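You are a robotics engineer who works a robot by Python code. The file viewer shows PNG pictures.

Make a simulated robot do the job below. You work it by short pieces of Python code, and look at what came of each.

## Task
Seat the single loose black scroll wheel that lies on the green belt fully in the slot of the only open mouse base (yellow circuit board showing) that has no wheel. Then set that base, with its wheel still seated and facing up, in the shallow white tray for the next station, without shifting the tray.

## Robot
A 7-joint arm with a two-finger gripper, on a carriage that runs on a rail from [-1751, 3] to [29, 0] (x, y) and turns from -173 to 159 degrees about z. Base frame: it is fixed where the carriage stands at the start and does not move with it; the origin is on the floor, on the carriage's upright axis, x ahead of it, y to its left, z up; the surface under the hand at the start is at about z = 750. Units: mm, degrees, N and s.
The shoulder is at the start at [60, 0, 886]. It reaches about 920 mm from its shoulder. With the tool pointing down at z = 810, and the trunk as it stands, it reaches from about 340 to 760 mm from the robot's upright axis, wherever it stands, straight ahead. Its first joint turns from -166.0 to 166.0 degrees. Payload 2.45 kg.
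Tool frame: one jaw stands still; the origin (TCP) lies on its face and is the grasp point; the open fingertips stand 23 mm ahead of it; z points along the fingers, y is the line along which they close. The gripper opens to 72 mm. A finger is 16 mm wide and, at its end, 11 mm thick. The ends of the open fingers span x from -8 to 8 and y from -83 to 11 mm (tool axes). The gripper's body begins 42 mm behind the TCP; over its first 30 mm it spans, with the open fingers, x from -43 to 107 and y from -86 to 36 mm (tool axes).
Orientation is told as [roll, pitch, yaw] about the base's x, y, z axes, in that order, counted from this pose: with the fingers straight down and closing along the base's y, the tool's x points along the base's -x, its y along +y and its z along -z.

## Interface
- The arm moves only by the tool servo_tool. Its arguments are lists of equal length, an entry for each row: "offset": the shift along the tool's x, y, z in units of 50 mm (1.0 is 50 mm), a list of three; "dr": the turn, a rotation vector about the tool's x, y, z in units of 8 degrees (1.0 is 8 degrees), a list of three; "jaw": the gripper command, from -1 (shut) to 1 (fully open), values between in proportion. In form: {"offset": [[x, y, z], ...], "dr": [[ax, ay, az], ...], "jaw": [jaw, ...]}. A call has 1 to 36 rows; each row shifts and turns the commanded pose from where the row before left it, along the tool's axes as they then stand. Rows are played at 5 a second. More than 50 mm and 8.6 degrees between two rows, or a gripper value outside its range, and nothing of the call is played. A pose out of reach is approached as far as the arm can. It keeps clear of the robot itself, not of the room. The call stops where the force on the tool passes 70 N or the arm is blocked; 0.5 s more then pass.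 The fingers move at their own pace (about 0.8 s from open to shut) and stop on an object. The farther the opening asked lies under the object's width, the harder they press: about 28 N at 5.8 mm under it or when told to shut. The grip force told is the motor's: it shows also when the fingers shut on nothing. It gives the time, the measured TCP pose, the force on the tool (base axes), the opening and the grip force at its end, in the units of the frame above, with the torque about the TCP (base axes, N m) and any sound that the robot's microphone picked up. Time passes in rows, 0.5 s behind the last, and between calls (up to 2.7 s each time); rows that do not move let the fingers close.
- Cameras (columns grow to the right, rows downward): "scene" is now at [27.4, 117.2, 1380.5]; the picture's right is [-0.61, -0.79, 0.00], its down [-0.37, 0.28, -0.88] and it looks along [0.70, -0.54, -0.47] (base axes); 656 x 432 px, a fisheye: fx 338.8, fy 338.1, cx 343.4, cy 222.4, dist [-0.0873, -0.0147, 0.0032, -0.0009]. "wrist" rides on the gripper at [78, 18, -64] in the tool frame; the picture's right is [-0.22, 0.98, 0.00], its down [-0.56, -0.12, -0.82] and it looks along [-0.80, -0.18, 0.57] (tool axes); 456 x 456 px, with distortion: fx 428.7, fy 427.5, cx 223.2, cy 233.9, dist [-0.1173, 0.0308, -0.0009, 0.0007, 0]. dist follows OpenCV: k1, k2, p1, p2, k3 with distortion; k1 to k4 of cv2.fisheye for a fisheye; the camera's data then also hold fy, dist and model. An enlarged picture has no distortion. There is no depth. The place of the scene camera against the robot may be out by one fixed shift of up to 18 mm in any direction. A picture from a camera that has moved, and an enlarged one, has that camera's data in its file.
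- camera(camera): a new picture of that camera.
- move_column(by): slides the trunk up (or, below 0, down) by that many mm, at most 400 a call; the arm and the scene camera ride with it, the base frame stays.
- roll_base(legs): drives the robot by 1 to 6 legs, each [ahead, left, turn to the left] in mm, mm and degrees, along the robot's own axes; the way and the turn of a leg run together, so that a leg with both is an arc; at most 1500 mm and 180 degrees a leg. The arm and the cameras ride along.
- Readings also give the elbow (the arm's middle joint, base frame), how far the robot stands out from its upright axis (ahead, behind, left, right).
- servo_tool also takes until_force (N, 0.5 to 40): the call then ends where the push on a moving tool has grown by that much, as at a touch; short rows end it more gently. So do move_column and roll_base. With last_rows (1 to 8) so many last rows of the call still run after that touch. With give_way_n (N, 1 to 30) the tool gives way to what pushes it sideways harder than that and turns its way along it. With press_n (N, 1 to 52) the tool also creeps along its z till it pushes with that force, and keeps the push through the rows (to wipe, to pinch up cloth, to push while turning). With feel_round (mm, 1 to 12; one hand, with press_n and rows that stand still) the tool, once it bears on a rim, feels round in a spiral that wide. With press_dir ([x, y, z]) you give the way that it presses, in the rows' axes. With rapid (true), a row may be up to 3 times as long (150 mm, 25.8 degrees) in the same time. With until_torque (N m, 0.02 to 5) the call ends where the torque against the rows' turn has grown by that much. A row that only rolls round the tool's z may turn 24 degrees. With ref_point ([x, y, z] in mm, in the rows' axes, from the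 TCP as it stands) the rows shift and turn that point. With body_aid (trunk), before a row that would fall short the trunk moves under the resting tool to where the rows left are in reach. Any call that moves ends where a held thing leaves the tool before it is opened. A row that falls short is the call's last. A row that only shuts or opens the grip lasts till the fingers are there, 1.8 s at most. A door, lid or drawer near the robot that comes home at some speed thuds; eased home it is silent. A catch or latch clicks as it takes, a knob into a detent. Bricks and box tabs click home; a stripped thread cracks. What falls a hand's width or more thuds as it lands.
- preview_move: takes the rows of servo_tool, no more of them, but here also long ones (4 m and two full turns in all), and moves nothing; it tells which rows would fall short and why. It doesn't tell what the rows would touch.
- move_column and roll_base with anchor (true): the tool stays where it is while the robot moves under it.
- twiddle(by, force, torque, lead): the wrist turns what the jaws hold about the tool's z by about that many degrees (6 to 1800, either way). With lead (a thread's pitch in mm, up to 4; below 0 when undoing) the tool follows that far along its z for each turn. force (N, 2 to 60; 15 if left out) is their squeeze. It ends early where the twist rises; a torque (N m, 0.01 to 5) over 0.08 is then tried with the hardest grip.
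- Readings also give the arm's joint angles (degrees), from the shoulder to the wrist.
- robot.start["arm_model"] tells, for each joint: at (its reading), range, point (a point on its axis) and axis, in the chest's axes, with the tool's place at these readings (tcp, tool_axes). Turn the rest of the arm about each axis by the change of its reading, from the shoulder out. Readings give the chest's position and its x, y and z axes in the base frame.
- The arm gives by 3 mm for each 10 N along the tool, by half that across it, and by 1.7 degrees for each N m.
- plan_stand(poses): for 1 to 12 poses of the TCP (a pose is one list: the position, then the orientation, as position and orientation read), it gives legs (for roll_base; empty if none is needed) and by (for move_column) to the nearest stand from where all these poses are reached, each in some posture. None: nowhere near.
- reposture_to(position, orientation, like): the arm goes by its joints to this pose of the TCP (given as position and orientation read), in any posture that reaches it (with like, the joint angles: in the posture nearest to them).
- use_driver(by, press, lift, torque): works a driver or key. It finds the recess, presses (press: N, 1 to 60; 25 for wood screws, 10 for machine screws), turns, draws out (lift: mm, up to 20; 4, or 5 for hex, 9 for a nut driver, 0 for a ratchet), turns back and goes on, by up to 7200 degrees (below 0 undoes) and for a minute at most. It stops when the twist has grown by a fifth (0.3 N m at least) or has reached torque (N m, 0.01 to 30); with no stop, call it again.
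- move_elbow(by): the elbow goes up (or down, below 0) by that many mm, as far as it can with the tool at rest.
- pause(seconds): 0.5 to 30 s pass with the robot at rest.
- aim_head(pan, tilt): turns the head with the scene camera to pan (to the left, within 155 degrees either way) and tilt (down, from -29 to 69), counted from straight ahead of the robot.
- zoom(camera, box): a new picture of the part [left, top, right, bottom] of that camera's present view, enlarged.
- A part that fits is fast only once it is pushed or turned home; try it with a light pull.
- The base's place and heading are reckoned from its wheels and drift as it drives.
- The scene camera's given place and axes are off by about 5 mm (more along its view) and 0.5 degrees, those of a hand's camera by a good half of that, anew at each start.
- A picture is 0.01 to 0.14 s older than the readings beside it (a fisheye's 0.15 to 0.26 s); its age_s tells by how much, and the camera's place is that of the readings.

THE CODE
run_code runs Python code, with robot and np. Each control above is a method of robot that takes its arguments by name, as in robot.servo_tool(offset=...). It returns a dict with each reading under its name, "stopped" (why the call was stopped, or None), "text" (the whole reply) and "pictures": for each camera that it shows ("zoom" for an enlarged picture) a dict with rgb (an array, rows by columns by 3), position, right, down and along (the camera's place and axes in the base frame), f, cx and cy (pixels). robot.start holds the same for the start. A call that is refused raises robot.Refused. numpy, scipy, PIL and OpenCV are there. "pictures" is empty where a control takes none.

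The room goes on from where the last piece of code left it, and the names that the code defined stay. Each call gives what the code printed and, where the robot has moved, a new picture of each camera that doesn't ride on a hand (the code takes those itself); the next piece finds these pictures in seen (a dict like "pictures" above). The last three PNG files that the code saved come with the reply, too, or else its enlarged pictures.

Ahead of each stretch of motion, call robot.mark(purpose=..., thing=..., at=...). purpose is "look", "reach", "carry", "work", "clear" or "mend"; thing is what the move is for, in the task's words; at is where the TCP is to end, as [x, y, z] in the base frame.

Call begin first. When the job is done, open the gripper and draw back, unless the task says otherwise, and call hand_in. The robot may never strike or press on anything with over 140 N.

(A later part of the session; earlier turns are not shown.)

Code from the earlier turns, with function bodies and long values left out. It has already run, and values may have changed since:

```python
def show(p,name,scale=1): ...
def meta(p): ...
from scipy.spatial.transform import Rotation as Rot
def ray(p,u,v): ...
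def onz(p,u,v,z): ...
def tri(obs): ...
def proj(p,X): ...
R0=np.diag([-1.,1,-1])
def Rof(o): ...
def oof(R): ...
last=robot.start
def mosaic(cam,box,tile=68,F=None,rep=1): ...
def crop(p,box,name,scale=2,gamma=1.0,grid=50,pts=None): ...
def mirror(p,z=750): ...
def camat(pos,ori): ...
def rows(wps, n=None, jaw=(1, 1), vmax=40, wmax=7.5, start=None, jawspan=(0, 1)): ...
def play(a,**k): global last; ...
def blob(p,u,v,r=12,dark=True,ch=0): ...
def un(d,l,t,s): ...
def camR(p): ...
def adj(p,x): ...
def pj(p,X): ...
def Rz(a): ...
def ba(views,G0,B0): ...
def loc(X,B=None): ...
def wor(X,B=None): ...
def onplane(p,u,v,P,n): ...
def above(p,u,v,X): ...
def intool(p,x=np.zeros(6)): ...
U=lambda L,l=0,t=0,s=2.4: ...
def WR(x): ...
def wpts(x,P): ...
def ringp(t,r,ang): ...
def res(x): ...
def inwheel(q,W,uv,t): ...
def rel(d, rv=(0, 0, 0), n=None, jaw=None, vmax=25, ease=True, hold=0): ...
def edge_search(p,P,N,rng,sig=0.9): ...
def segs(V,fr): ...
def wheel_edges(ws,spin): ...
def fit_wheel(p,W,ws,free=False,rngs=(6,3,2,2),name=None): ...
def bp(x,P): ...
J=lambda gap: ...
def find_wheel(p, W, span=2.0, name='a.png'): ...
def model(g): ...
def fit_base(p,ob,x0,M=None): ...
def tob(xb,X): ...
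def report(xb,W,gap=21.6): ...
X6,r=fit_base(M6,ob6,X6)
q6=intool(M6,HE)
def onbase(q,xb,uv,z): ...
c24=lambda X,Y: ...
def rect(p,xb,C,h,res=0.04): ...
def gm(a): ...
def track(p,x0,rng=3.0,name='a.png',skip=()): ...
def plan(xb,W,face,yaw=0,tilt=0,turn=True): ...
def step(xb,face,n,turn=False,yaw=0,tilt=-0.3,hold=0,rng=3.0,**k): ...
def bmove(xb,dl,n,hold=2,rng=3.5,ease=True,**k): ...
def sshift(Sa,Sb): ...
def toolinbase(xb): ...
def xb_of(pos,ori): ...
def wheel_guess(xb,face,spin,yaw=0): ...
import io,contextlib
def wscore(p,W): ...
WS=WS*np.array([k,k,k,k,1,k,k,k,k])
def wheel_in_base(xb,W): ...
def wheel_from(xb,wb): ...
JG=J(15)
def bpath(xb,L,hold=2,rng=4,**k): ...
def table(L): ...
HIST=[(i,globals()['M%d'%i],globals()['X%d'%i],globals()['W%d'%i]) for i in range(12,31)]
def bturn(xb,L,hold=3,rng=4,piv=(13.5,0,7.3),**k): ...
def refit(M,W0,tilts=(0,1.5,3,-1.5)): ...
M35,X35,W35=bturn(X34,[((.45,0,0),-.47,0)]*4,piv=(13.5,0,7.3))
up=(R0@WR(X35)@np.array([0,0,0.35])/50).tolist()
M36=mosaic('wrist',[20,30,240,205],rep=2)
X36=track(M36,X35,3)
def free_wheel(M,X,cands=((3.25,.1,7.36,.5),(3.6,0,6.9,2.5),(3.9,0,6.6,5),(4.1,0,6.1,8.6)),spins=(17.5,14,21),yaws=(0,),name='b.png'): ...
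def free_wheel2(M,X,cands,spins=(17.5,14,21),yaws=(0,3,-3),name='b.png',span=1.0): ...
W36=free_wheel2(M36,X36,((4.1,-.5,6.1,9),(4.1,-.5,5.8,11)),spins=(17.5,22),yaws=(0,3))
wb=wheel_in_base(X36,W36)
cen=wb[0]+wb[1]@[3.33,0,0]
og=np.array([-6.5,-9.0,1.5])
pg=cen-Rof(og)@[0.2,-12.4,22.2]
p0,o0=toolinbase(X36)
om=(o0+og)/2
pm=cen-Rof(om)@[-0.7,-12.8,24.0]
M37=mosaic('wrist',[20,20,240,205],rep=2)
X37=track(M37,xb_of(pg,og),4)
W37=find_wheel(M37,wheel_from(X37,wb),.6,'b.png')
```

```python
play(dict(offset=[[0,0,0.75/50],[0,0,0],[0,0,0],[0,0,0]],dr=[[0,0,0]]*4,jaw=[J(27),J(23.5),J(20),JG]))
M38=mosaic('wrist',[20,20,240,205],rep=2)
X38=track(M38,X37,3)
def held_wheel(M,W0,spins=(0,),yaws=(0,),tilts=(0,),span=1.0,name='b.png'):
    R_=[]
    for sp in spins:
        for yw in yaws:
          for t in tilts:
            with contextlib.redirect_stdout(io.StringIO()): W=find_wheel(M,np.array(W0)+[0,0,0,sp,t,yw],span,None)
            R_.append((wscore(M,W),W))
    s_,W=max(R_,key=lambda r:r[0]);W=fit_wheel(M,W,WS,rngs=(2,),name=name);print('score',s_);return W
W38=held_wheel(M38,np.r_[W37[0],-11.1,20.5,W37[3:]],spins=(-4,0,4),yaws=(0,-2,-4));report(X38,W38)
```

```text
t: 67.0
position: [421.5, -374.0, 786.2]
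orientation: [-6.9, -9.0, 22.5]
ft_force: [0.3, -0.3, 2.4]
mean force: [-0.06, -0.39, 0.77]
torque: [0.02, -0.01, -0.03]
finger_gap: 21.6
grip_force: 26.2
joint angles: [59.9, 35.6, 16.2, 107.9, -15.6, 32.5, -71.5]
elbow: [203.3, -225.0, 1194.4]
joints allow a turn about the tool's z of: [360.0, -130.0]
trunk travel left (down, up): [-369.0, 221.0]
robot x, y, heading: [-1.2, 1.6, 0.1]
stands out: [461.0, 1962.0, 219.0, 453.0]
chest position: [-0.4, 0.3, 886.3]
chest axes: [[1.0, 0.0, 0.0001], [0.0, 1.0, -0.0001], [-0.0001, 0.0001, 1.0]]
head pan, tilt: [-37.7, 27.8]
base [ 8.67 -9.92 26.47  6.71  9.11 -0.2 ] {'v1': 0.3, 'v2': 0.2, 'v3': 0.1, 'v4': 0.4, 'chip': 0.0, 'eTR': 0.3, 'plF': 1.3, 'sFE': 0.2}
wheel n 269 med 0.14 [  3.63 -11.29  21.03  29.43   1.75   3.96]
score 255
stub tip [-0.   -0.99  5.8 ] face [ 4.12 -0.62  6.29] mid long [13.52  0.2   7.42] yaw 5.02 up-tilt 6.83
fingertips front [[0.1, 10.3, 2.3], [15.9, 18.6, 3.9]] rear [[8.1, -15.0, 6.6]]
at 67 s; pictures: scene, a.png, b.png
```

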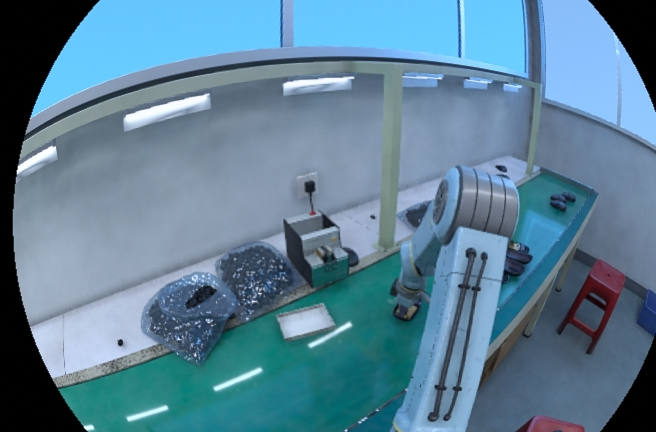

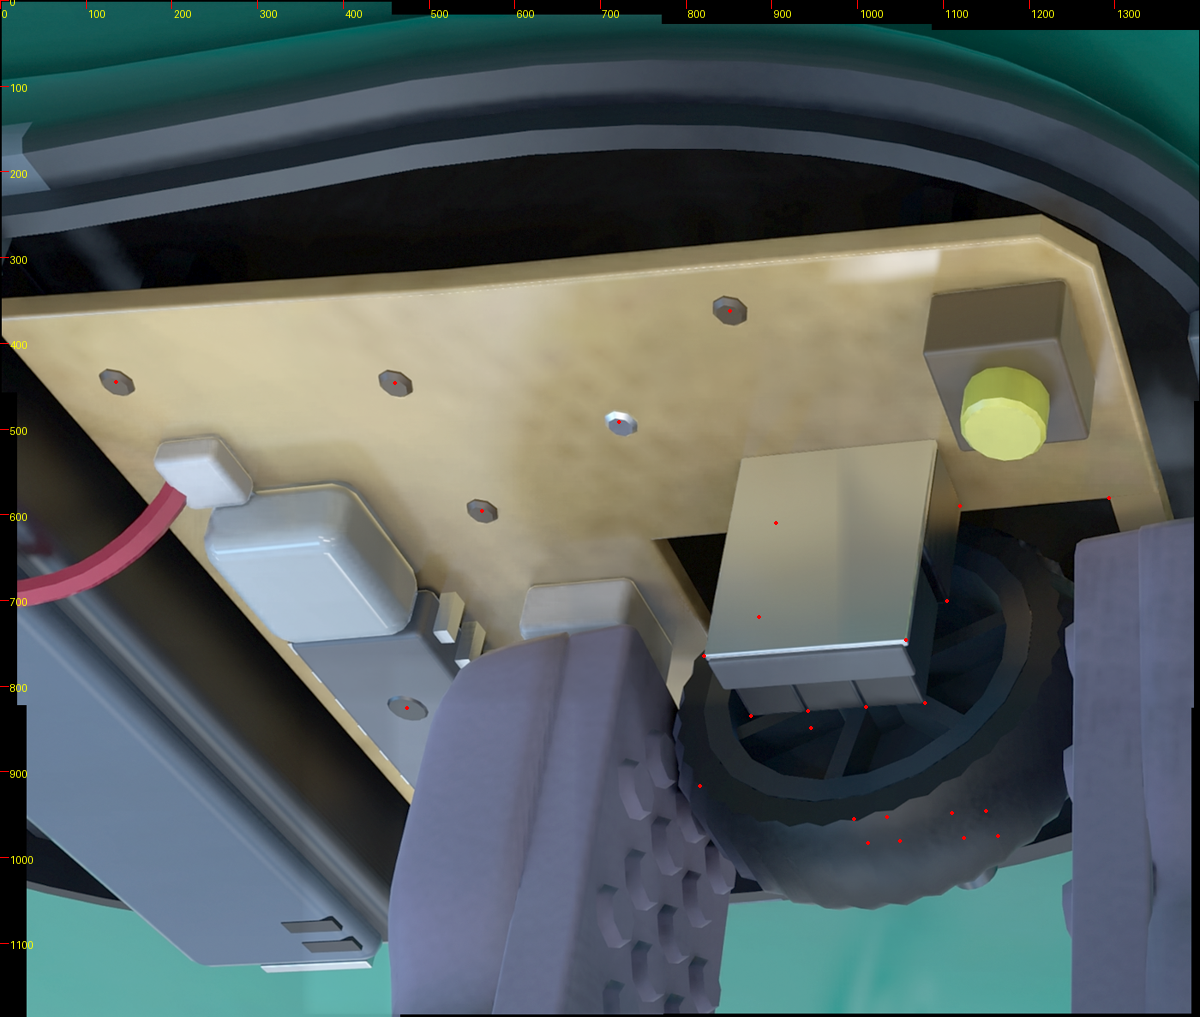

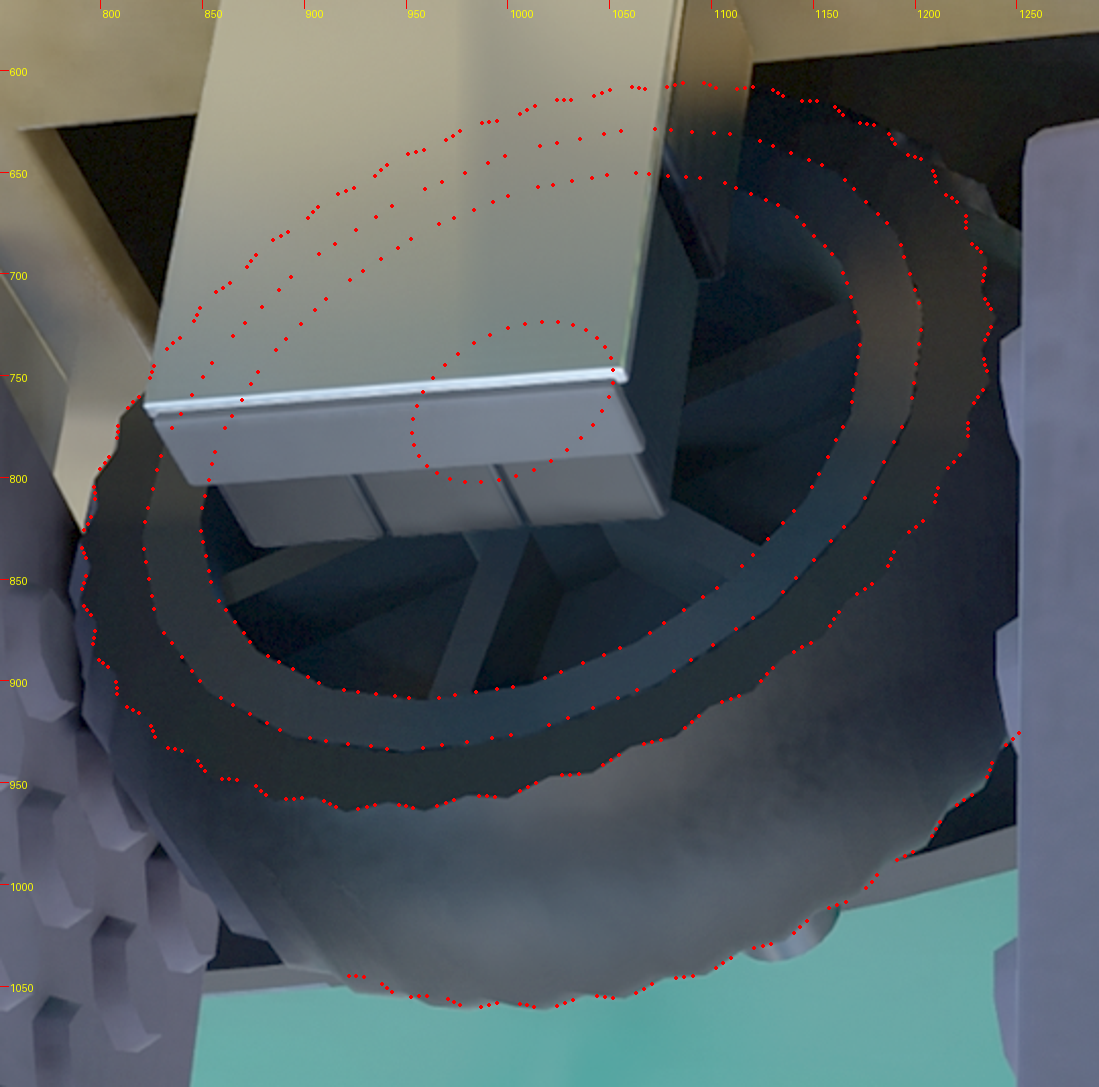

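```python
WH=W38.copy()
def pose_for(face,spin,tilt=0,yaw=0):
    Rw=Rot.from_euler('xyz',[spin,-tilt,yaw],degrees=True).as_matrix();R=Rw@(R0@WR(WH)).T
    return np.array(face)-R@WH[:3],R
def wstate(xb,W):
    f,Rw=wheel_in_base(xb,W);e=Rot.from_matrix(Rw).as_euler('xyz',degrees=True);return f,e[0],-e[1],e[2]
def poserows(PS,hold=2):
    off=[];dr=[]
    for (p,R),(p2,R2) in zip(PS[:-1],PS[1:]):
        off.append((R.T@(p2-p)/50).tolist());dr.append((Rot.from_matrix(R.T@R2).as_rotvec(degrees=True)/8).tolist())
    off+=[[0,0,0]]*hold;dr+=[[0,0,0]]*hold
    return dict(offset=off,dr=dr,jaw=[JG]*len(off))
print('board front edge',onbase(q6,X6,(1553,400),0),onbase(q6,X6,(1493,118),0))
def look(xg,rng=4):
    global WH
    M=mosaic('wrist',[20,10,250,205],rep=2)
    X=track(M,xg,rng);W=refit(M,WH)
    if wscore(M,W)<200: W=held_wheel(M,WH,yaws=(0,-2,2),tilts=(0,-2,2),span=.8)
    report(X,W);print('score',wscore(M,W),W,'spin %.1f'%wstate(X,W)[1],'tool',*toolinbase(X))
    for sx in(7.6,-7.6):
        A,Bq=tob(X,[[sx,0,23],[sx,10,23]]);print(' finger edge at board edge',A+(Bq-A)*(15.5-A[1])/(Bq[1]-A[1]),'outer',Bq)
    if 'mean force' in last: print('force in base axes',np.array(last['mean force'])@Rz(21),'torque',np.array(last['torque'])@Rz(21)*1000)
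    HIST.append((HIST[-1][0]+1,M,X,W));table(HIST[-2:]);WH=W.copy();return X
f,sp,tl,yw=wstate(X38,WH);print(f,sp,tl,yw)
t=np.linspace(0,1,8);u=3*t**2-2*t**3
PS=[pose_for(f+(np.array([4.45,0,8.3])-f)*v,sp+(14-sp)*v,tl*(1-v),yw*(1-v)) for v in u]
a=poserows(PS);print(oof(PS[-1][1]),robot.preview_move(**a)['text'])
play(a)
X39=look(xb_of(PS[-1][0],oof(PS[-1][1])))
```

```text
board front edge [ 0.34 14.95 -0.  ] [-13.89  14.79   0.  ]
[ 4.12 -0.62  6.29] 22.03456370311101 6.799592590669167 5.018450521831719
[-15.29  -2.74  -3.35] every row is in reach
t: 68.9
position: [423.8, -370.1, 786.6]
orientation: [-15.3, -2.6, 18.2]
ft_force: [0.4, 0.4, 0.1]
mean force: [-0.01, 0.09, -0.15]
torque: [-0.01, -0.02, 0.06]
finger_gap: 21.6
grip_force: 26.3
joint angles: [44.2, 33.3, 0.6, 111.8, -21.1, 24.2, -54.4]
elbow: [244.0, -177.4, 1207.7]
joints allow a turn about the tool's z of: [320.0, -150.0]
trunk travel left (down, up): [-369.0, 221.0]
robot x, y, heading: [-1.2, 1.6, 0.1]
stands out: [463.0, 1962.0, 218.0, 438.0]
chest position: [-0.3, 0.3, 886.2]
chest axes: [[1.0, 0.0, 0.0], [0.0, 1.0, 0.0], [0.0, 0.0, 1.0]]
head pan, tilt: [-37.7, 27.8]
base [ 7.83 -9.43 28.6  15.27  1.71  3.43] {'v1': 0.2, 'v2': 0.1, 'v3': 0.2, 'v4': 0.1, 'sd': 1.3, 'post2': 0.2, 'pcbR': 0.4, 'plR': 0.5, 'plF': 0.5, 'sFE': 0.3}
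stub tip [-0.3   0.04  7.94] face [3.87 0.08 7.93] mid long [13.37  0.16  7.89] yaw 0.52 up-tilt -0.22
fingertips front [[0.2, 10.6, 2.9], [16.7, 17.5, 1.6]] rear [[6.7, -14.5, 10.0]]
score 280 [  3.62 -11.2   21.05  29.38   1.79   3.99] spin 14.1 tool [ 7.52 16.23 25.47] [-15.15  -2.55  -2.86]
 finger edge at board edge [ 0.94 15.5   1.61] outer [ 1.23 20.19  0.34]
 finger edge at board edge [16.15 15.5   2.08] outer [16.39 19.43  1.01]
force in base axes [ 0.02  0.09 -0.15] torque [-16.5  -15.09  60.  ]
36 tip [-0.03 -1.2   5.6 ] bottom [ 5.63 -0.98 -4.69] at fork [-0.42  7.6 ] ramp res 0.82 floor res -0.08
37 tip [-0.3   0.04  7.94] bottom [ 3.83  0.08 -3.07] at fork [0.17 7.89] ramp res -1.26 floor res -0.86
at 69 s; pictures: scene, a.png
```

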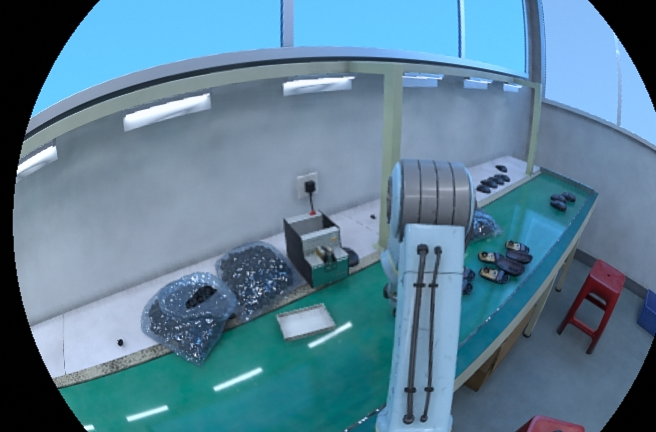

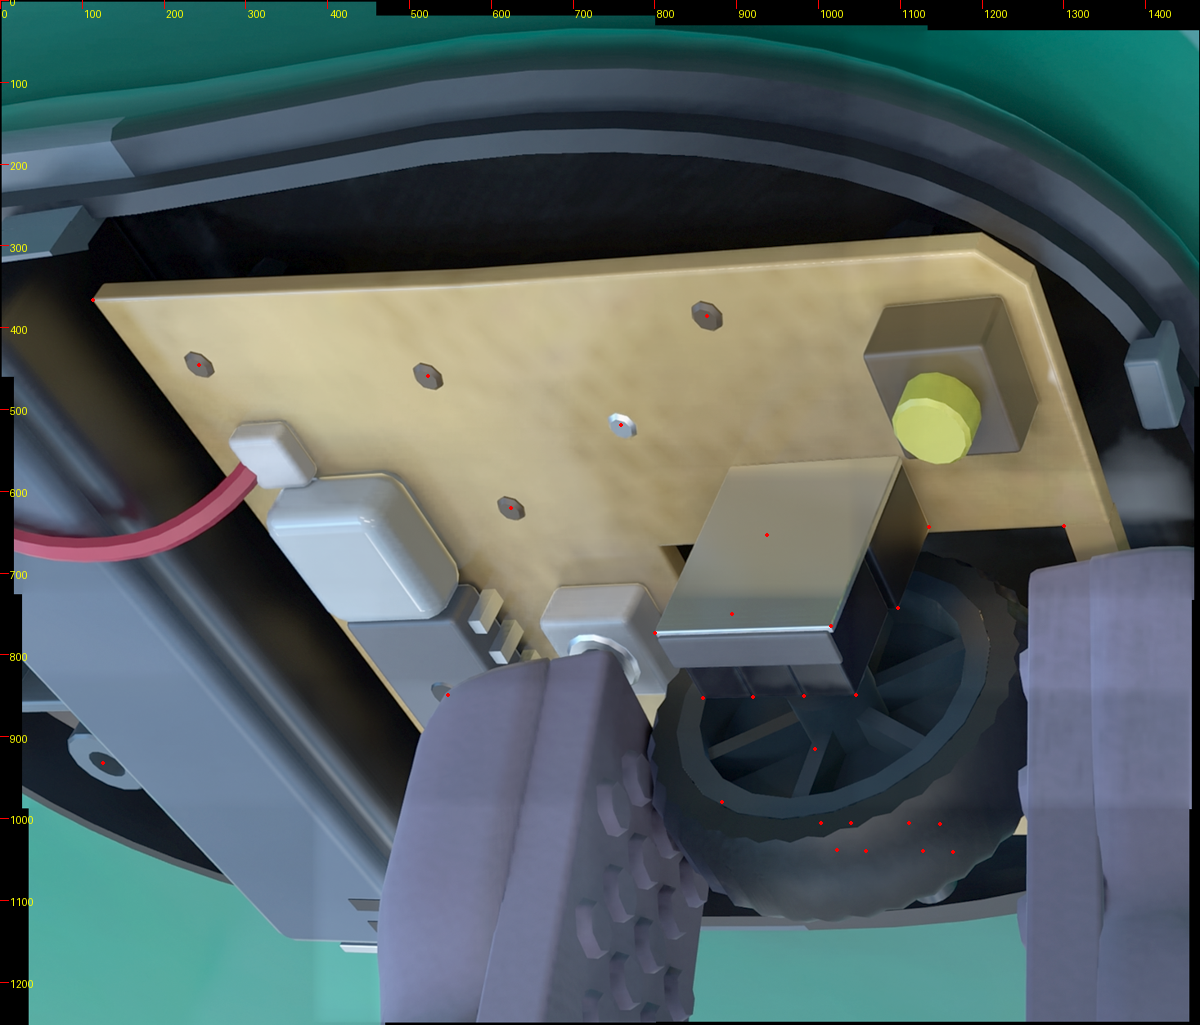

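```python
robot.mark(purpose='work',thing='press the scroll wheel home in the slot, holding the base with a fingertip',at=[420,-369,785])
def wmove(xb,dface=(0,0,0),dspin=0,dtilt=0,dyaw=0,n=4,hold=3,**k):
    f,sp,tl,yw=wstate(xb,WH);u=np.linspace(0,1,n+1)
    PS=[pose_for(f+np.array(dface)*v,sp+dspin*v,tl+dtilt*v,yw+dyaw*v) for v in u]
    play(poserows(PS,hold),**k)
    p,R=pose_for([max(2.2,f[0]+min(0,dface[0])*.5),0,7.5],sp+dspin,tl+dtilt,yw+dyaw)
    return look(xb_of(p,oof(R)))
X40=wmove(X39,(-1.8,-0.1,-1.3),dspin=-4.0,dtilt=-0.4,n=5,until_force=10)
```

```text
t: 70.7
position: [420.1, -369.2, 784.1]
orientation: [-18.9, -2.4, 18.1]
ft_force: [-0.7, -0.4, 3.9]
mean force: [-0.62, 0.86, 3.82]
torque: [0.05, 0.02, 0.03]
finger_gap: 21.6
grip_force: 26.2
joint angles: [40.1, 32.8, -4.1, 114.4, -22.1, 18.1, -49.4]
elbow: [248.4, -165.0, 1207.3]
joints allow a turn about the tool's z of: [320.0, -160.0]
trunk travel left (down, up): [-369.0, 221.0]
robot x, y, heading: [-1.2, 1.6, 0.1]
stands out: [459.0, 1962.0, 219.0, 433.0]
chest position: [-0.4, 0.4, 886.2]
chest axes: [[1.0, 0.0, 0.0002], [0.0, 1.0, -0.0002], [-0.0002, 0.0002, 1.0]]
head pan, tilt: [-37.7, 27.8]
base [ 7.12 -8.82 27.95 18.86  2.06  1.69] {'v1': 0.1, 'v2': 0.1, 'v3': 0.1, 'v4': 0.1, 'sd': 1.7, 'pcbR': 0.4, 'plR': 1.1, 'plF': 0.2}
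stub tip [-0.98 -0.25  7.46] face [ 3.18 -0.08  7.43] mid long [12.67  0.29  7.35] yaw 2.24 up-tilt -0.48
fingertips front [[-0.8, 10.0, 1.8], [15.4, 17.3, -0.1]] rear [[6.4, -14.4, 10.4]]
score 256 [  3.61 -11.2   21.06  29.38   1.79   3.97] spin 10.5 tool [ 6.36 17.26 23.9 ] [-18.81  -2.5   -0.93]
 finger edge at board edge [-0.23 15.5  -0.07] outer [-0.11 19.42 -1.4 ]
 finger edge at board edge [14.96 15.5   0.51] outer [15.08 19.17 -0.74]
force in base axes [-0.27  1.03  3.82] torque [53.85  0.75 30.  ]
37 tip [-0.3   0.04  7.94] bottom [ 3.83  0.08 -3.07] at fork [0.17 7.89] ramp res -1.26 floor res -0.86
38 tip [-0.98 -0.25  7.46] bottom [ 3.09 -0.08 -3.56] at fork [0.34 7.34] ramp res -0.09 floor res -0.02
at 71 s; pictures: scene, a.png
```

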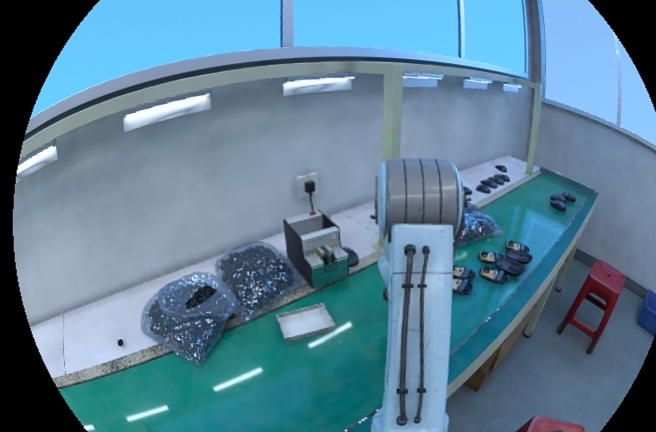

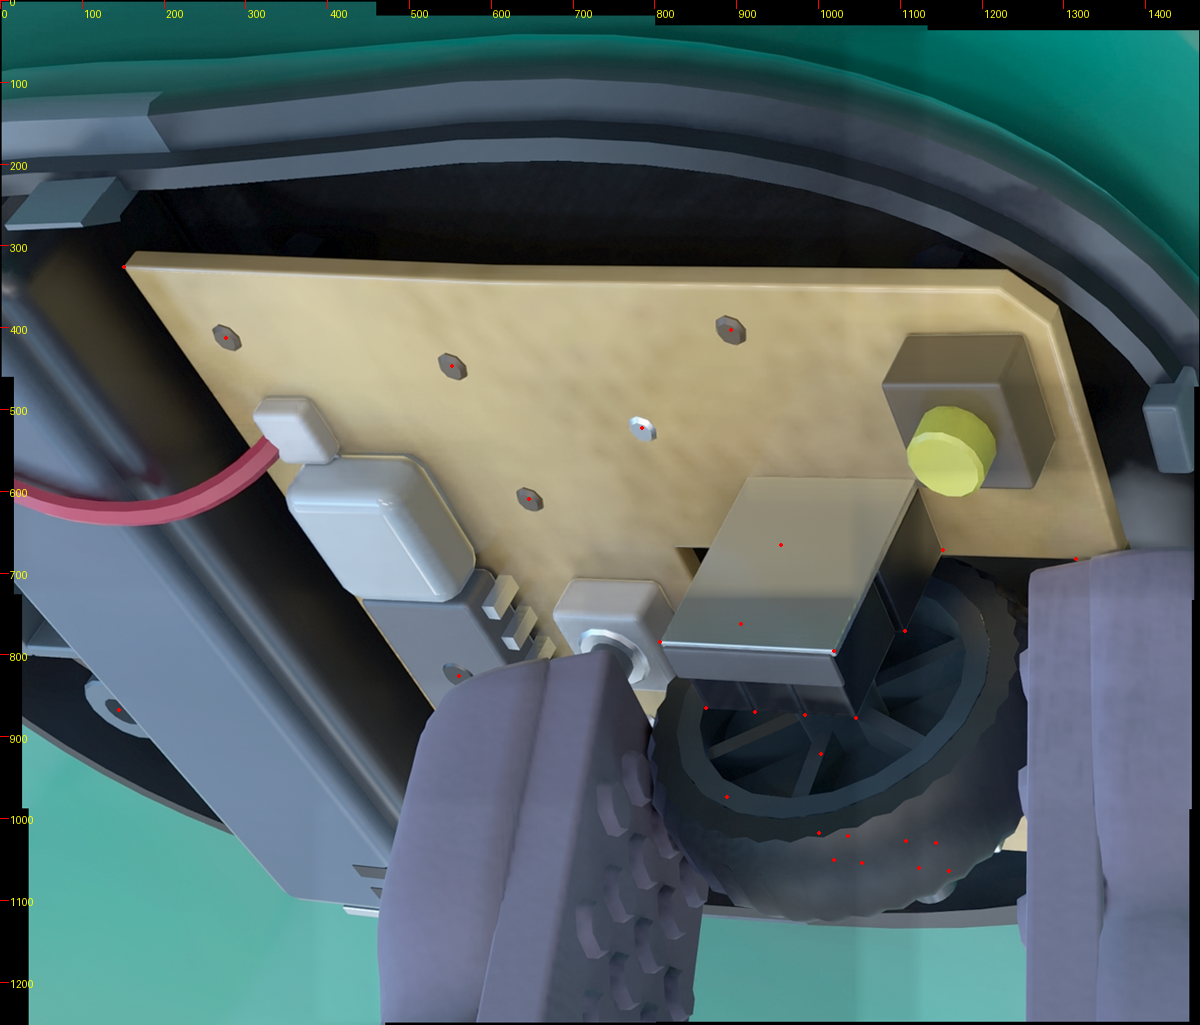

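```python
def lever(xb,L,piv=(-0.2,14.9,0),hold=3,**k):
    # L: rows of (shift, rotation vector in degrees), in the mouse base's axes, about the fingertip
    Rb=R0@WR(xb);p=-Rb.T@xb[:3];R=Rb.T.copy();PS=[(p,R)];c=np.array(piv,float);tot=np.zeros(3)
    for d,rv in L:
        Q_=Rot.from_rotvec(rv,degrees=True).as_matrix();p=c+Q_@(p-c)+d;R=Q_@R;c=c+d;tot+=d;PS.append((p,R))
    play(poserows(PS,hold),**k)
    return look(xb_of(p-tot,oof(R)))
X41=lever(X40,[((0,.12,-.25),(-.22,-.35,-.25))]*4,until_force=12)
```

```text
t: 72.3
position: [419.7, -369.2, 784.0]
orientation: [-20.0, -3.8, 17.3]
ft_force: [0.9, 0.9, 4.1]
mean force: [0.84, 0.6, 2.79]
torque: [0.0, 0.01, 0.03]
finger_gap: 21.6
grip_force: 26.6
joint angles: [39.7, 32.6, -4.9, 115.4, -21.2, 15.5, -47.6]
elbow: [248.9, -161.6, 1206.1]
joints allow a turn about the tool's z of: [320.0, -160.0]
trunk travel left (down, up): [-369.0, 221.0]
robot x, y, heading: [-1.2, 1.6, 0.1]
stands out: [457.0, 1962.0, 218.0, 433.0]
chest position: [-0.3, 0.4, 886.2]
chest axes: [[1.0, 0.0, 0.0001], [0.0, 1.0, -0.0001], [-0.0001, 0.0001, 1.0]]
head pan, tilt: [-37.7, 27.8]
base [ 7.05 -8.8  28.08 20.03  3.13  2.66] {'v1': 0.2, 'v2': 0.1, 'v3': 0.2, 'v4': 0.2, 'sd': 1.8, 'pcbR': 0.3, 'plR': 2.0, 'plF': 0.4}
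stub tip [-1.23 -0.07  7.56] face [2.94 0.05 7.62] mid long [12.44  0.33  7.75] yaw 1.66 up-tilt 0.79
fingertips front [[-0.8, 10.0, 1.7], [15.5, 17.1, 0.1]] rear [[6.0, -14.2, 10.9]]
score 263 [  3.61 -11.2   21.07  29.38   1.82   3.95] spin 9.3 tool [ 5.91 17.69 23.82] [-19.91  -3.85  -1.43]
 finger edge at board edge [-0.15 15.5  -0.25] outer [ 0.05 19.41 -1.66]
 finger edge at board edge [15.03 15.5   0.64] outer [15.21 19.03 -0.64]
force in base axes [1.   0.26 2.79] torque [ 3.58  9.34 30.  ]
38 tip [-0.98 -0.25  7.46] bottom [ 3.09 -0.08 -3.56] at fork [0.34 7.34] ramp res -0.09 floor res -0.02
39 tip [-1.23 -0.07  7.56] bottom [ 3.09  0.05 -3.37] at fork [0.38 7.77] ramp res 0.05 floor res -0.21
at 72 s; pictures: scene, a.png
```

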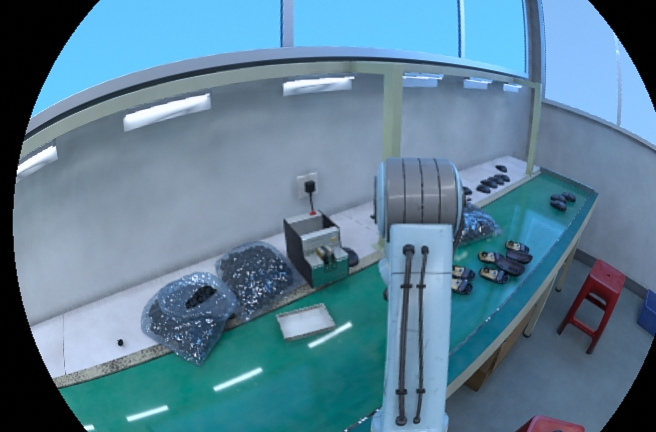

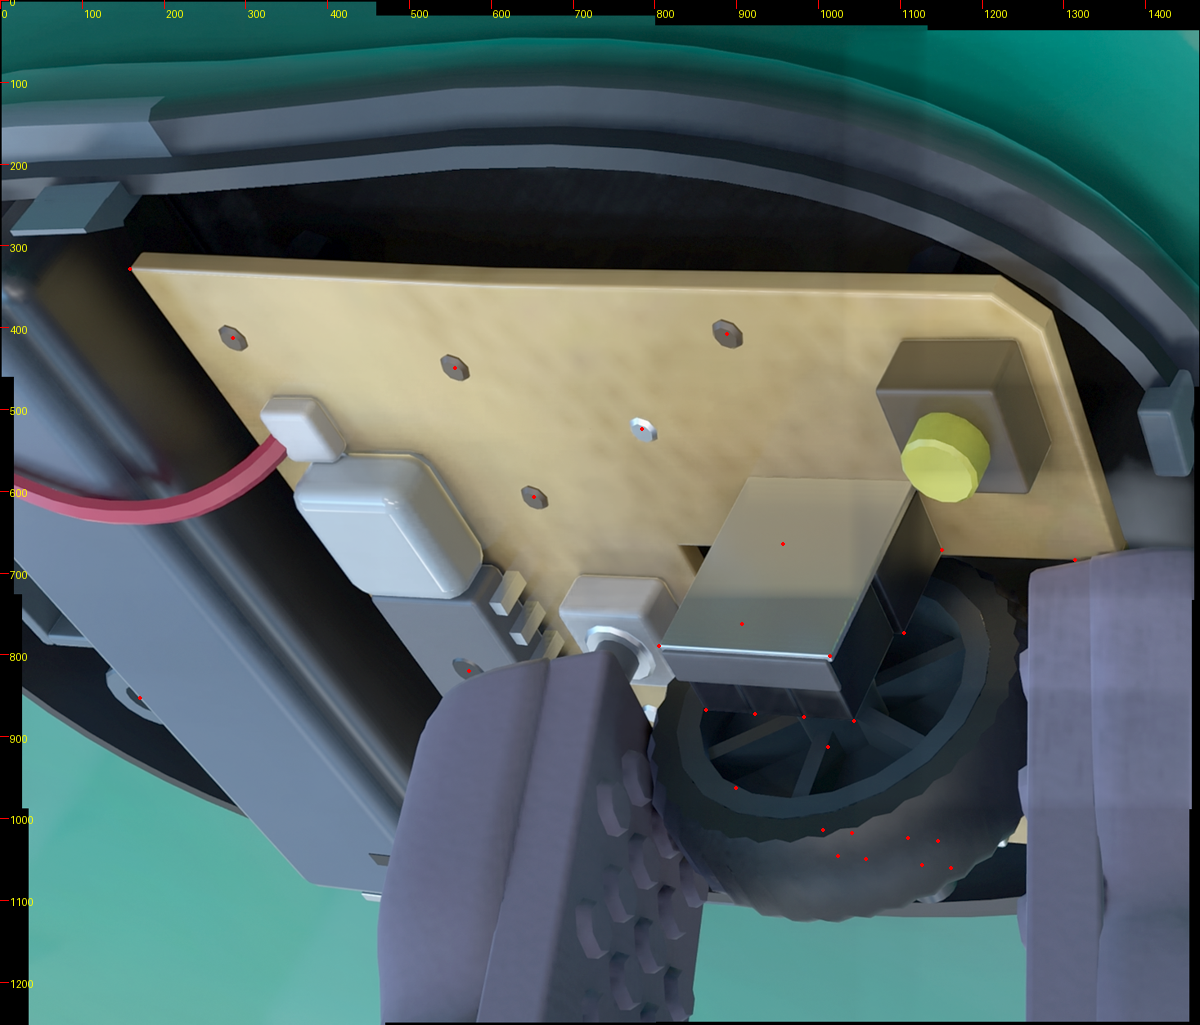

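```python
X42=lever(X41,[((0.1,-.1,-1.1),(-.1,0,0))]*5+[((0,0,-.1),(0,-.3,-.3))]*4,until_force=24)
```

```text
t: 74.9
position: [418.8, -368.4, 783.8]
orientation: [-21.0, -4.7, 16.5]
ft_force: [-1.7, 0.8, 16.9]
mean force: [-2.61, 1.72, 18.36]
torque: [-0.16, 0.12, 0.19]
finger_gap: 21.6
grip_force: 26.8
joint angles: [39.0, 32.5, -5.8, 116.1, -20.6, 13.3, -46.0]
elbow: [253.2, -158.5, 1206.6]
joints allow a turn about the tool's z of: [320.0, -170.0]
trunk travel left (down, up): [-369.0, 221.0]
robot x, y, heading: [-1.2, 1.6, 0.1]
stands out: [456.0, 1962.0, 219.0, 432.0]
chest position: [-1.3, -0.1, 886.0]
chest axes: [[1.0, 0.0, 0.0007], [0.0, 1.0, -0.0006], [-0.0007, 0.0006, 1.0]]
head pan, tilt: [-37.7, 27.8]
base [ 7.09 -8.77 28.   21.12  3.91  3.08] {'v1': 0.1, 'v2': 0.1, 'v3': 0.1, 'v4': 0.1, 'sd': 1.8, 'pcbR': 0.2, 'plF': 0.6}
stub tip [-1.31 -0.01  7.54] face [2.85 0.1  7.64] mid long [12.35  0.34  7.88] yaw 1.43 up-tilt 1.43
fingertips front [[-0.8, 10.0, 1.4], [15.6, 17.1, -0.1]] rear [[5.8, -14.1, 11.2]]
score 269 [  3.61 -11.25  21.04  29.44   2.05   3.89] spin 8.3 tool [ 5.62 18.07 23.52] [-20.95  -4.75  -1.47]
 finger edge at board edge [-0.07 15.5  -0.62] outer [ 0.15 19.32 -2.08]
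 finger edge at board edge [15.1  15.5   0.49] outer [15.3  18.93 -0.82]
force in base axes [-1.82  2.54 18.36] torque [-106.37  169.37  190.  ]
39 tip [-1.23 -0.07  7.56] bottom [ 3.09  0.05 -3.37] at fork [0.38 7.77] ramp res 0.05 floor res -0.21
40 tip [-1.31 -0.01  7.54] bottom [ 3.13  0.1  -3.35] at fork [0.38 7.92] ramp res 0.16 floor res -0.25
at 75 s; pictures: scene, a.png
```

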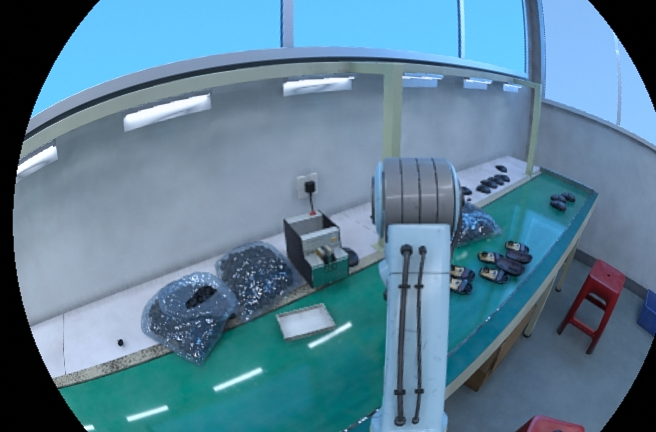

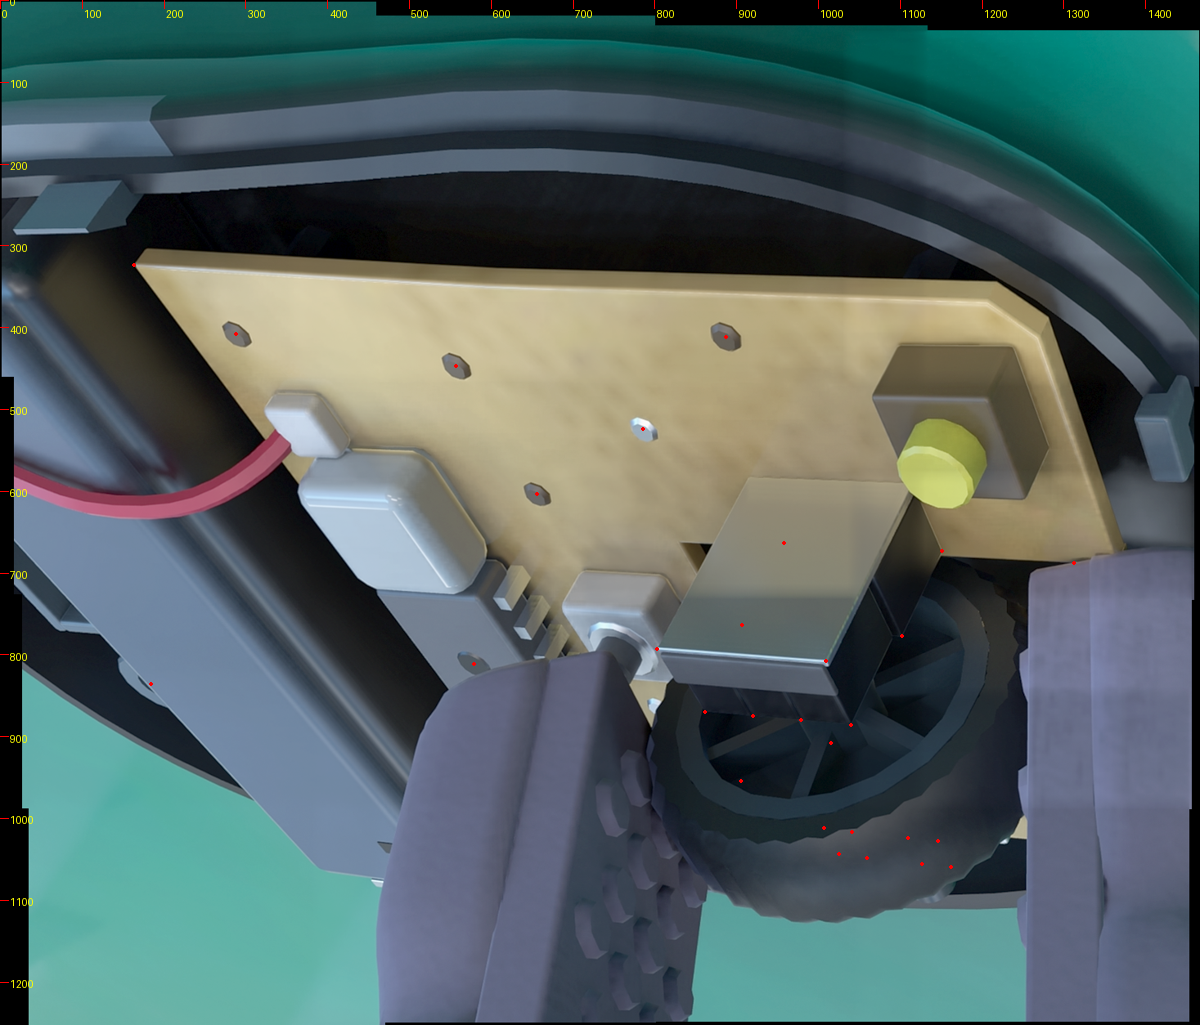

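```python
X43=lever(X42,[((0,0,0),(-.18,0,-.35))]*5,piv=(3,15.5,0),until_force=15)
```

```text
t: 76.7
position: [418.9, -368.4, 783.7]
orientation: [-21.7, -5.1, 14.8]
ft_force: [-2.5, 2.0, 18.2]
mean force: [-2.6, 1.39, 17.56]
torque: [0.02, 0.12, 0.1]
finger_gap: 21.6
grip_force: 26.2
joint angles: [37.0, 32.6, -7.9, 116.5, -20.0, 12.3, -43.8]
elbow: [257.2, -153.4, 1207.2]
joints allow a turn about the tool's z of: [310.0, -170.0]
trunk travel left (down, up): [-369.0, 221.0]
robot x, y, heading: [-1.2, 1.6, 0.1]
stands out: [456.0, 1962.0, 219.0, 431.0]
chest position: [-1.3, -0.1, 886.1]
chest axes: [[1.0, 0.0, 0.0008], [0.0, 1.0, -0.0006], [-0.0008, 0.0006, 1.0]]
head pan, tilt: [-37.7, 27.8]
base [ 7.09 -8.71 27.99 21.57  4.28  3.16] {'v1': 0.1, 'v2': 0.1, 'v3': 0.1, 'v4': 0.1, 'sd': 1.8, 'pcbR': 0.1, 'plF': 0.5}
stub tip [-1.35  0.02  7.57] face [2.82 0.12 7.69] mid long [12.31  0.35  7.97] yaw 1.41 up-tilt 1.67
fingertips front [[-0.8, 10.0, 1.4], [15.6, 17.0, -0.1]] rear [[5.8, -14.0, 11.4]]
score 272 [  3.6  -11.24  21.03  29.46   2.21   3.85] spin 7.8 tool [ 5.45 18.2  23.43] [-21.39  -5.14  -1.37]
 finger edge at board edge [-0.07 15.5  -0.75] outer [ 0.15 19.24 -2.21]
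 finger edge at board edge [15.08 15.5   0.47] outer [15.28 18.88 -0.85]
force in base axes [-1.93  2.23 17.56] torque [ 61.68 104.86 100.  ]
40 tip [-1.31 -0.01  7.54] bottom [ 3.13  0.1  -3.35] at fork [0.38 7.92] ramp res 0.16 floor res -0.25
41 tip [-1.35  0.02  7.57] bottom [ 3.14  0.12 -3.3 ] at fork [0.4  8.02] ramp res 0.17 floor res -0.30
at 77 s; pictures: scene, a.png
```

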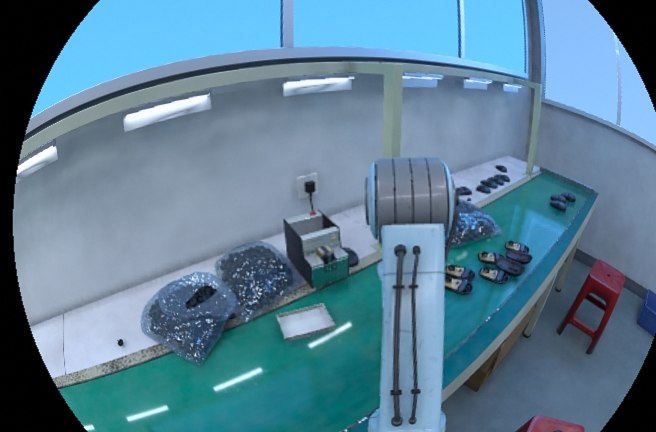

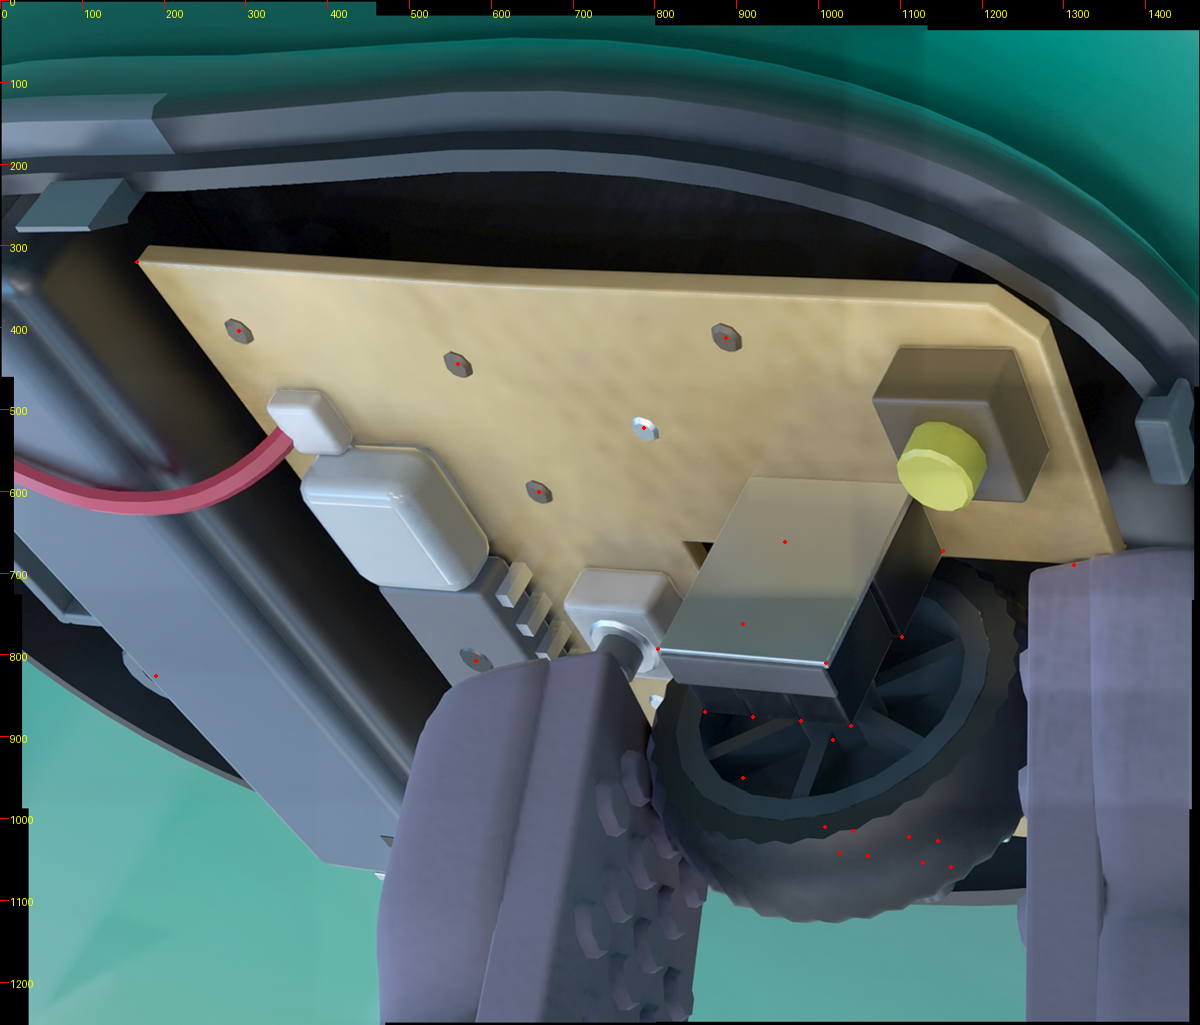

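```python
X44=lever(X43,[((-.1,0,-.1),(-.12,-.45,-.15))]*5,piv=(0.15,18,-1.5),until_force=15)
```

```text
t: 78.5
position: [418.5, -368.8, 783.6]
orientation: [-22.4, -7.5, 14.3]
ft_force: [0.1, 2.9, 18.8]
mean force: [0.76, 2.6, 19.04]
torque: [-0.15, -0.02, 0.21]
finger_gap: 21.6
grip_force: 26.7
joint angles: [38.3, 32.3, -7.0, 117.7, -18.6, 8.8, -42.7]
elbow: [251.6, -157.6, 1207.4]
joints allow a turn about the tool's z of: [310.0, -180.0]
trunk travel left (down, up): [-369.0, 221.0]
robot x, y, heading: [-1.2, 1.6, 0.1]
stands out: [453.0, 1962.0, 219.0, 431.0]
chest position: [-1.2, -0.0, 886.1]
chest axes: [[1.0, 0.0, 0.0006], [0.0, 1.0, -0.0007], [-0.0006, 0.0007, 1.0]]
head pan, tilt: [-37.7, 27.8]
base [ 7.4  -8.59 27.72 22.74  6.74  3.34] {'v1': 0.2, 'v2': 0.1, 'v3': 0.1, 'chip': 0.3, 'pcbR': 0.2, 'plF': 0.7}
stub tip [-1.28 -0.03  7.48] face [2.88 0.08 7.71] mid long [12.36  0.33  8.23] yaw 1.49 up-tilt 3.13
fingertips front [[-0.7, 9.7, 1.0], [15.7, 17.0, 0.0]] rear [[5.8, -14.0, 11.7]]
score 260 [  3.54 -11.28  20.96  29.7    3.28   3.5 ] spin 6.9 tool [ 4.58 18.51 23.09] [-22.51  -7.5   -0.49]
 finger edge at board edge [ 0.1  15.5  -1.33] outer [ 0.32 18.98 -2.76]
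 finger edge at board edge [15.18 15.5   0.6 ] outer [15.39 18.85 -0.78]
force in base axes [ 1.64  2.15 19.04] torque [-147.2    35.08  210.  ]
41 tip [-1.35  0.02  7.57] bottom [ 3.14  0.12 -3.3 ] at fork [0.4  8.02] ramp res 0.17 floor res -0.30
42 tip [-1.28 -0.03  7.48] bottom [ 3.48  0.08 -3.27] at fork [0.37 8.32] ramp res 0.19 floor res -0.49
at 79 s; pictures: scene, a.png
```

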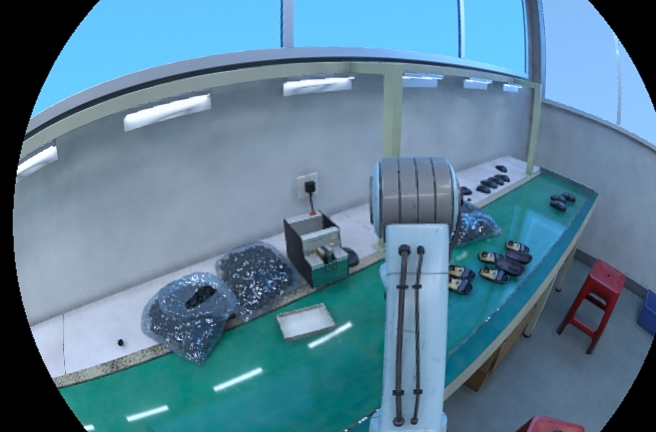

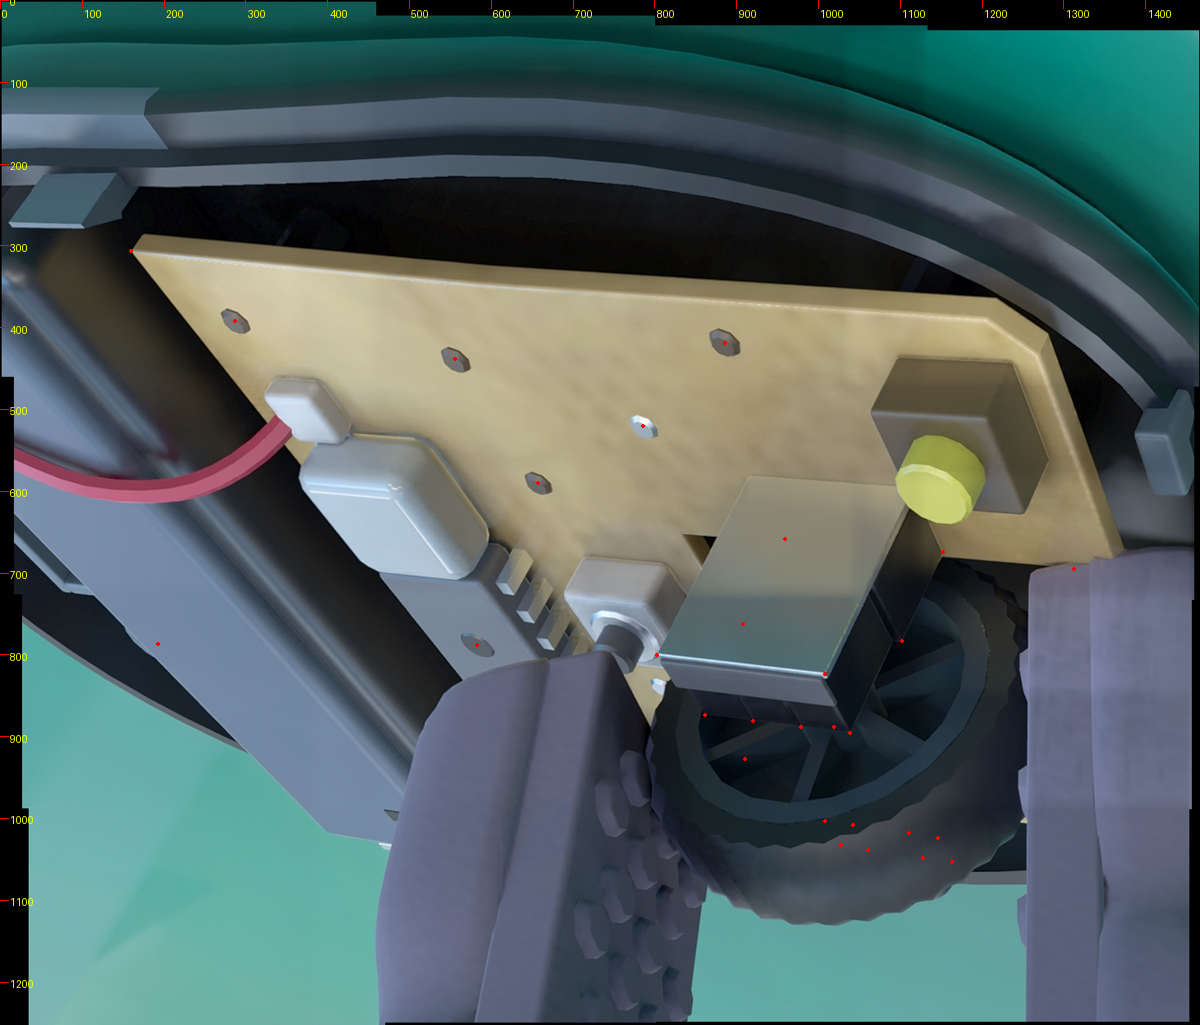

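```python
def wpath(xb,L,hold=3,**k):
    # L: rows of (face shift, spin, tilt, yaw) increments of the held wheel, in the mouse base's axes
    f,sp,tl,yw=wstate(xb,WH);f0=f.copy();PS=[pose_for(f,sp,tl,yw)]
    for d,ds,dt,dy in L:
        f=f+d;sp+=ds;tl+=dt;yw+=dy;PS.append(pose_for(f,sp,tl,yw))
    play(poserows(PS,hold),**k)
    p,R=pose_for([3.0,0,7.6],sp,tl,yw);return look(xb_of(p,oof(R)))
X45=wpath(X44,[((.3,0,2.35),0,0,0)]*3+[((.05,0,.15),1.2,-.62,-.25)]*5)
```

```text
t: 80.8
position: [423.2, -370.4, 785.1]
orientation: [-16.1, -4.0, 12.3]
ft_force: [-1.0, -0.5, 0.5]
mean force: [0.1, 0.23, 0.0]
torque: [-0.01, 0.02, -0.03]
finger_gap: 21.6
grip_force: 26.6
joint angles: [42.2, 33.1, -1.9, 112.5, -19.7, 22.4, -48.4]
elbow: [249.9, -170.0, 1202.4]
joints allow a turn about the tool's z of: [310.0, -160.0]
trunk travel left (down, up): [-369.0, 221.0]
robot x, y, heading: [-1.2, 1.6, 0.1]
stands out: [461.0, 1962.0, 219.0, 437.0]
chest position: [-0.5, -0.2, 886.9]
chest axes: [[1.0, 0.0, 0.0], [0.0, 1.0, 0.0], [0.0, 0.0, 1.0]]
head pan, tilt: [-37.7, 27.8]
base [ 8.42 -8.88 28.44 16.04  3.76  1.87] {'v1': 0.2, 'v2': 0.1, 'v3': 0.1, 'v4': 0.1, 'sd': 1.4, 'chip': 0.2, 'post2': 0.2, 'pcbR': 0.2, 'plR': 0.6, 'plF': 0.4, 'sFE': 0.3}
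stub tip [ 0.13 -0.31  8.17] face [ 4.3  -0.19  8.16] mid long [13.8   0.08  8.14] yaw 1.63 up-tilt -0.14
fingertips front [[0.4, 10.0, 2.8], [16.6, 17.5, 1.8]] rear [[7.5, -14.7, 10.4]]
score 277 [  3.54 -11.16  20.95  29.71   3.44   3.47] spin 13.6 tool [ 6.82 16.27 25.44] [-15.95  -4.13  -0.76]
 finger edge at board edge [ 0.94 15.5   1.28] outer [ 1.08 19.64  0.1 ]
 finger edge at board edge [16.1  15.5   2.31] outer [16.24 19.44  1.19]
force in base axes [0.18 0.18 0.  ] torque [ -2.17  22.26 -30.  ]
42 tip [-1.28 -0.03  7.48] bottom [ 3.48  0.08 -3.27] at fork [0.37 8.32] ramp res 0.19 floor res -0.49
43 tip [ 0.13 -0.31  8.17] bottom [ 4.28 -0.19 -2.84] at fork [0.09 8.13] ramp res -1.91 floor res -1.30
at 81 s; pictures: scene, a.png
```

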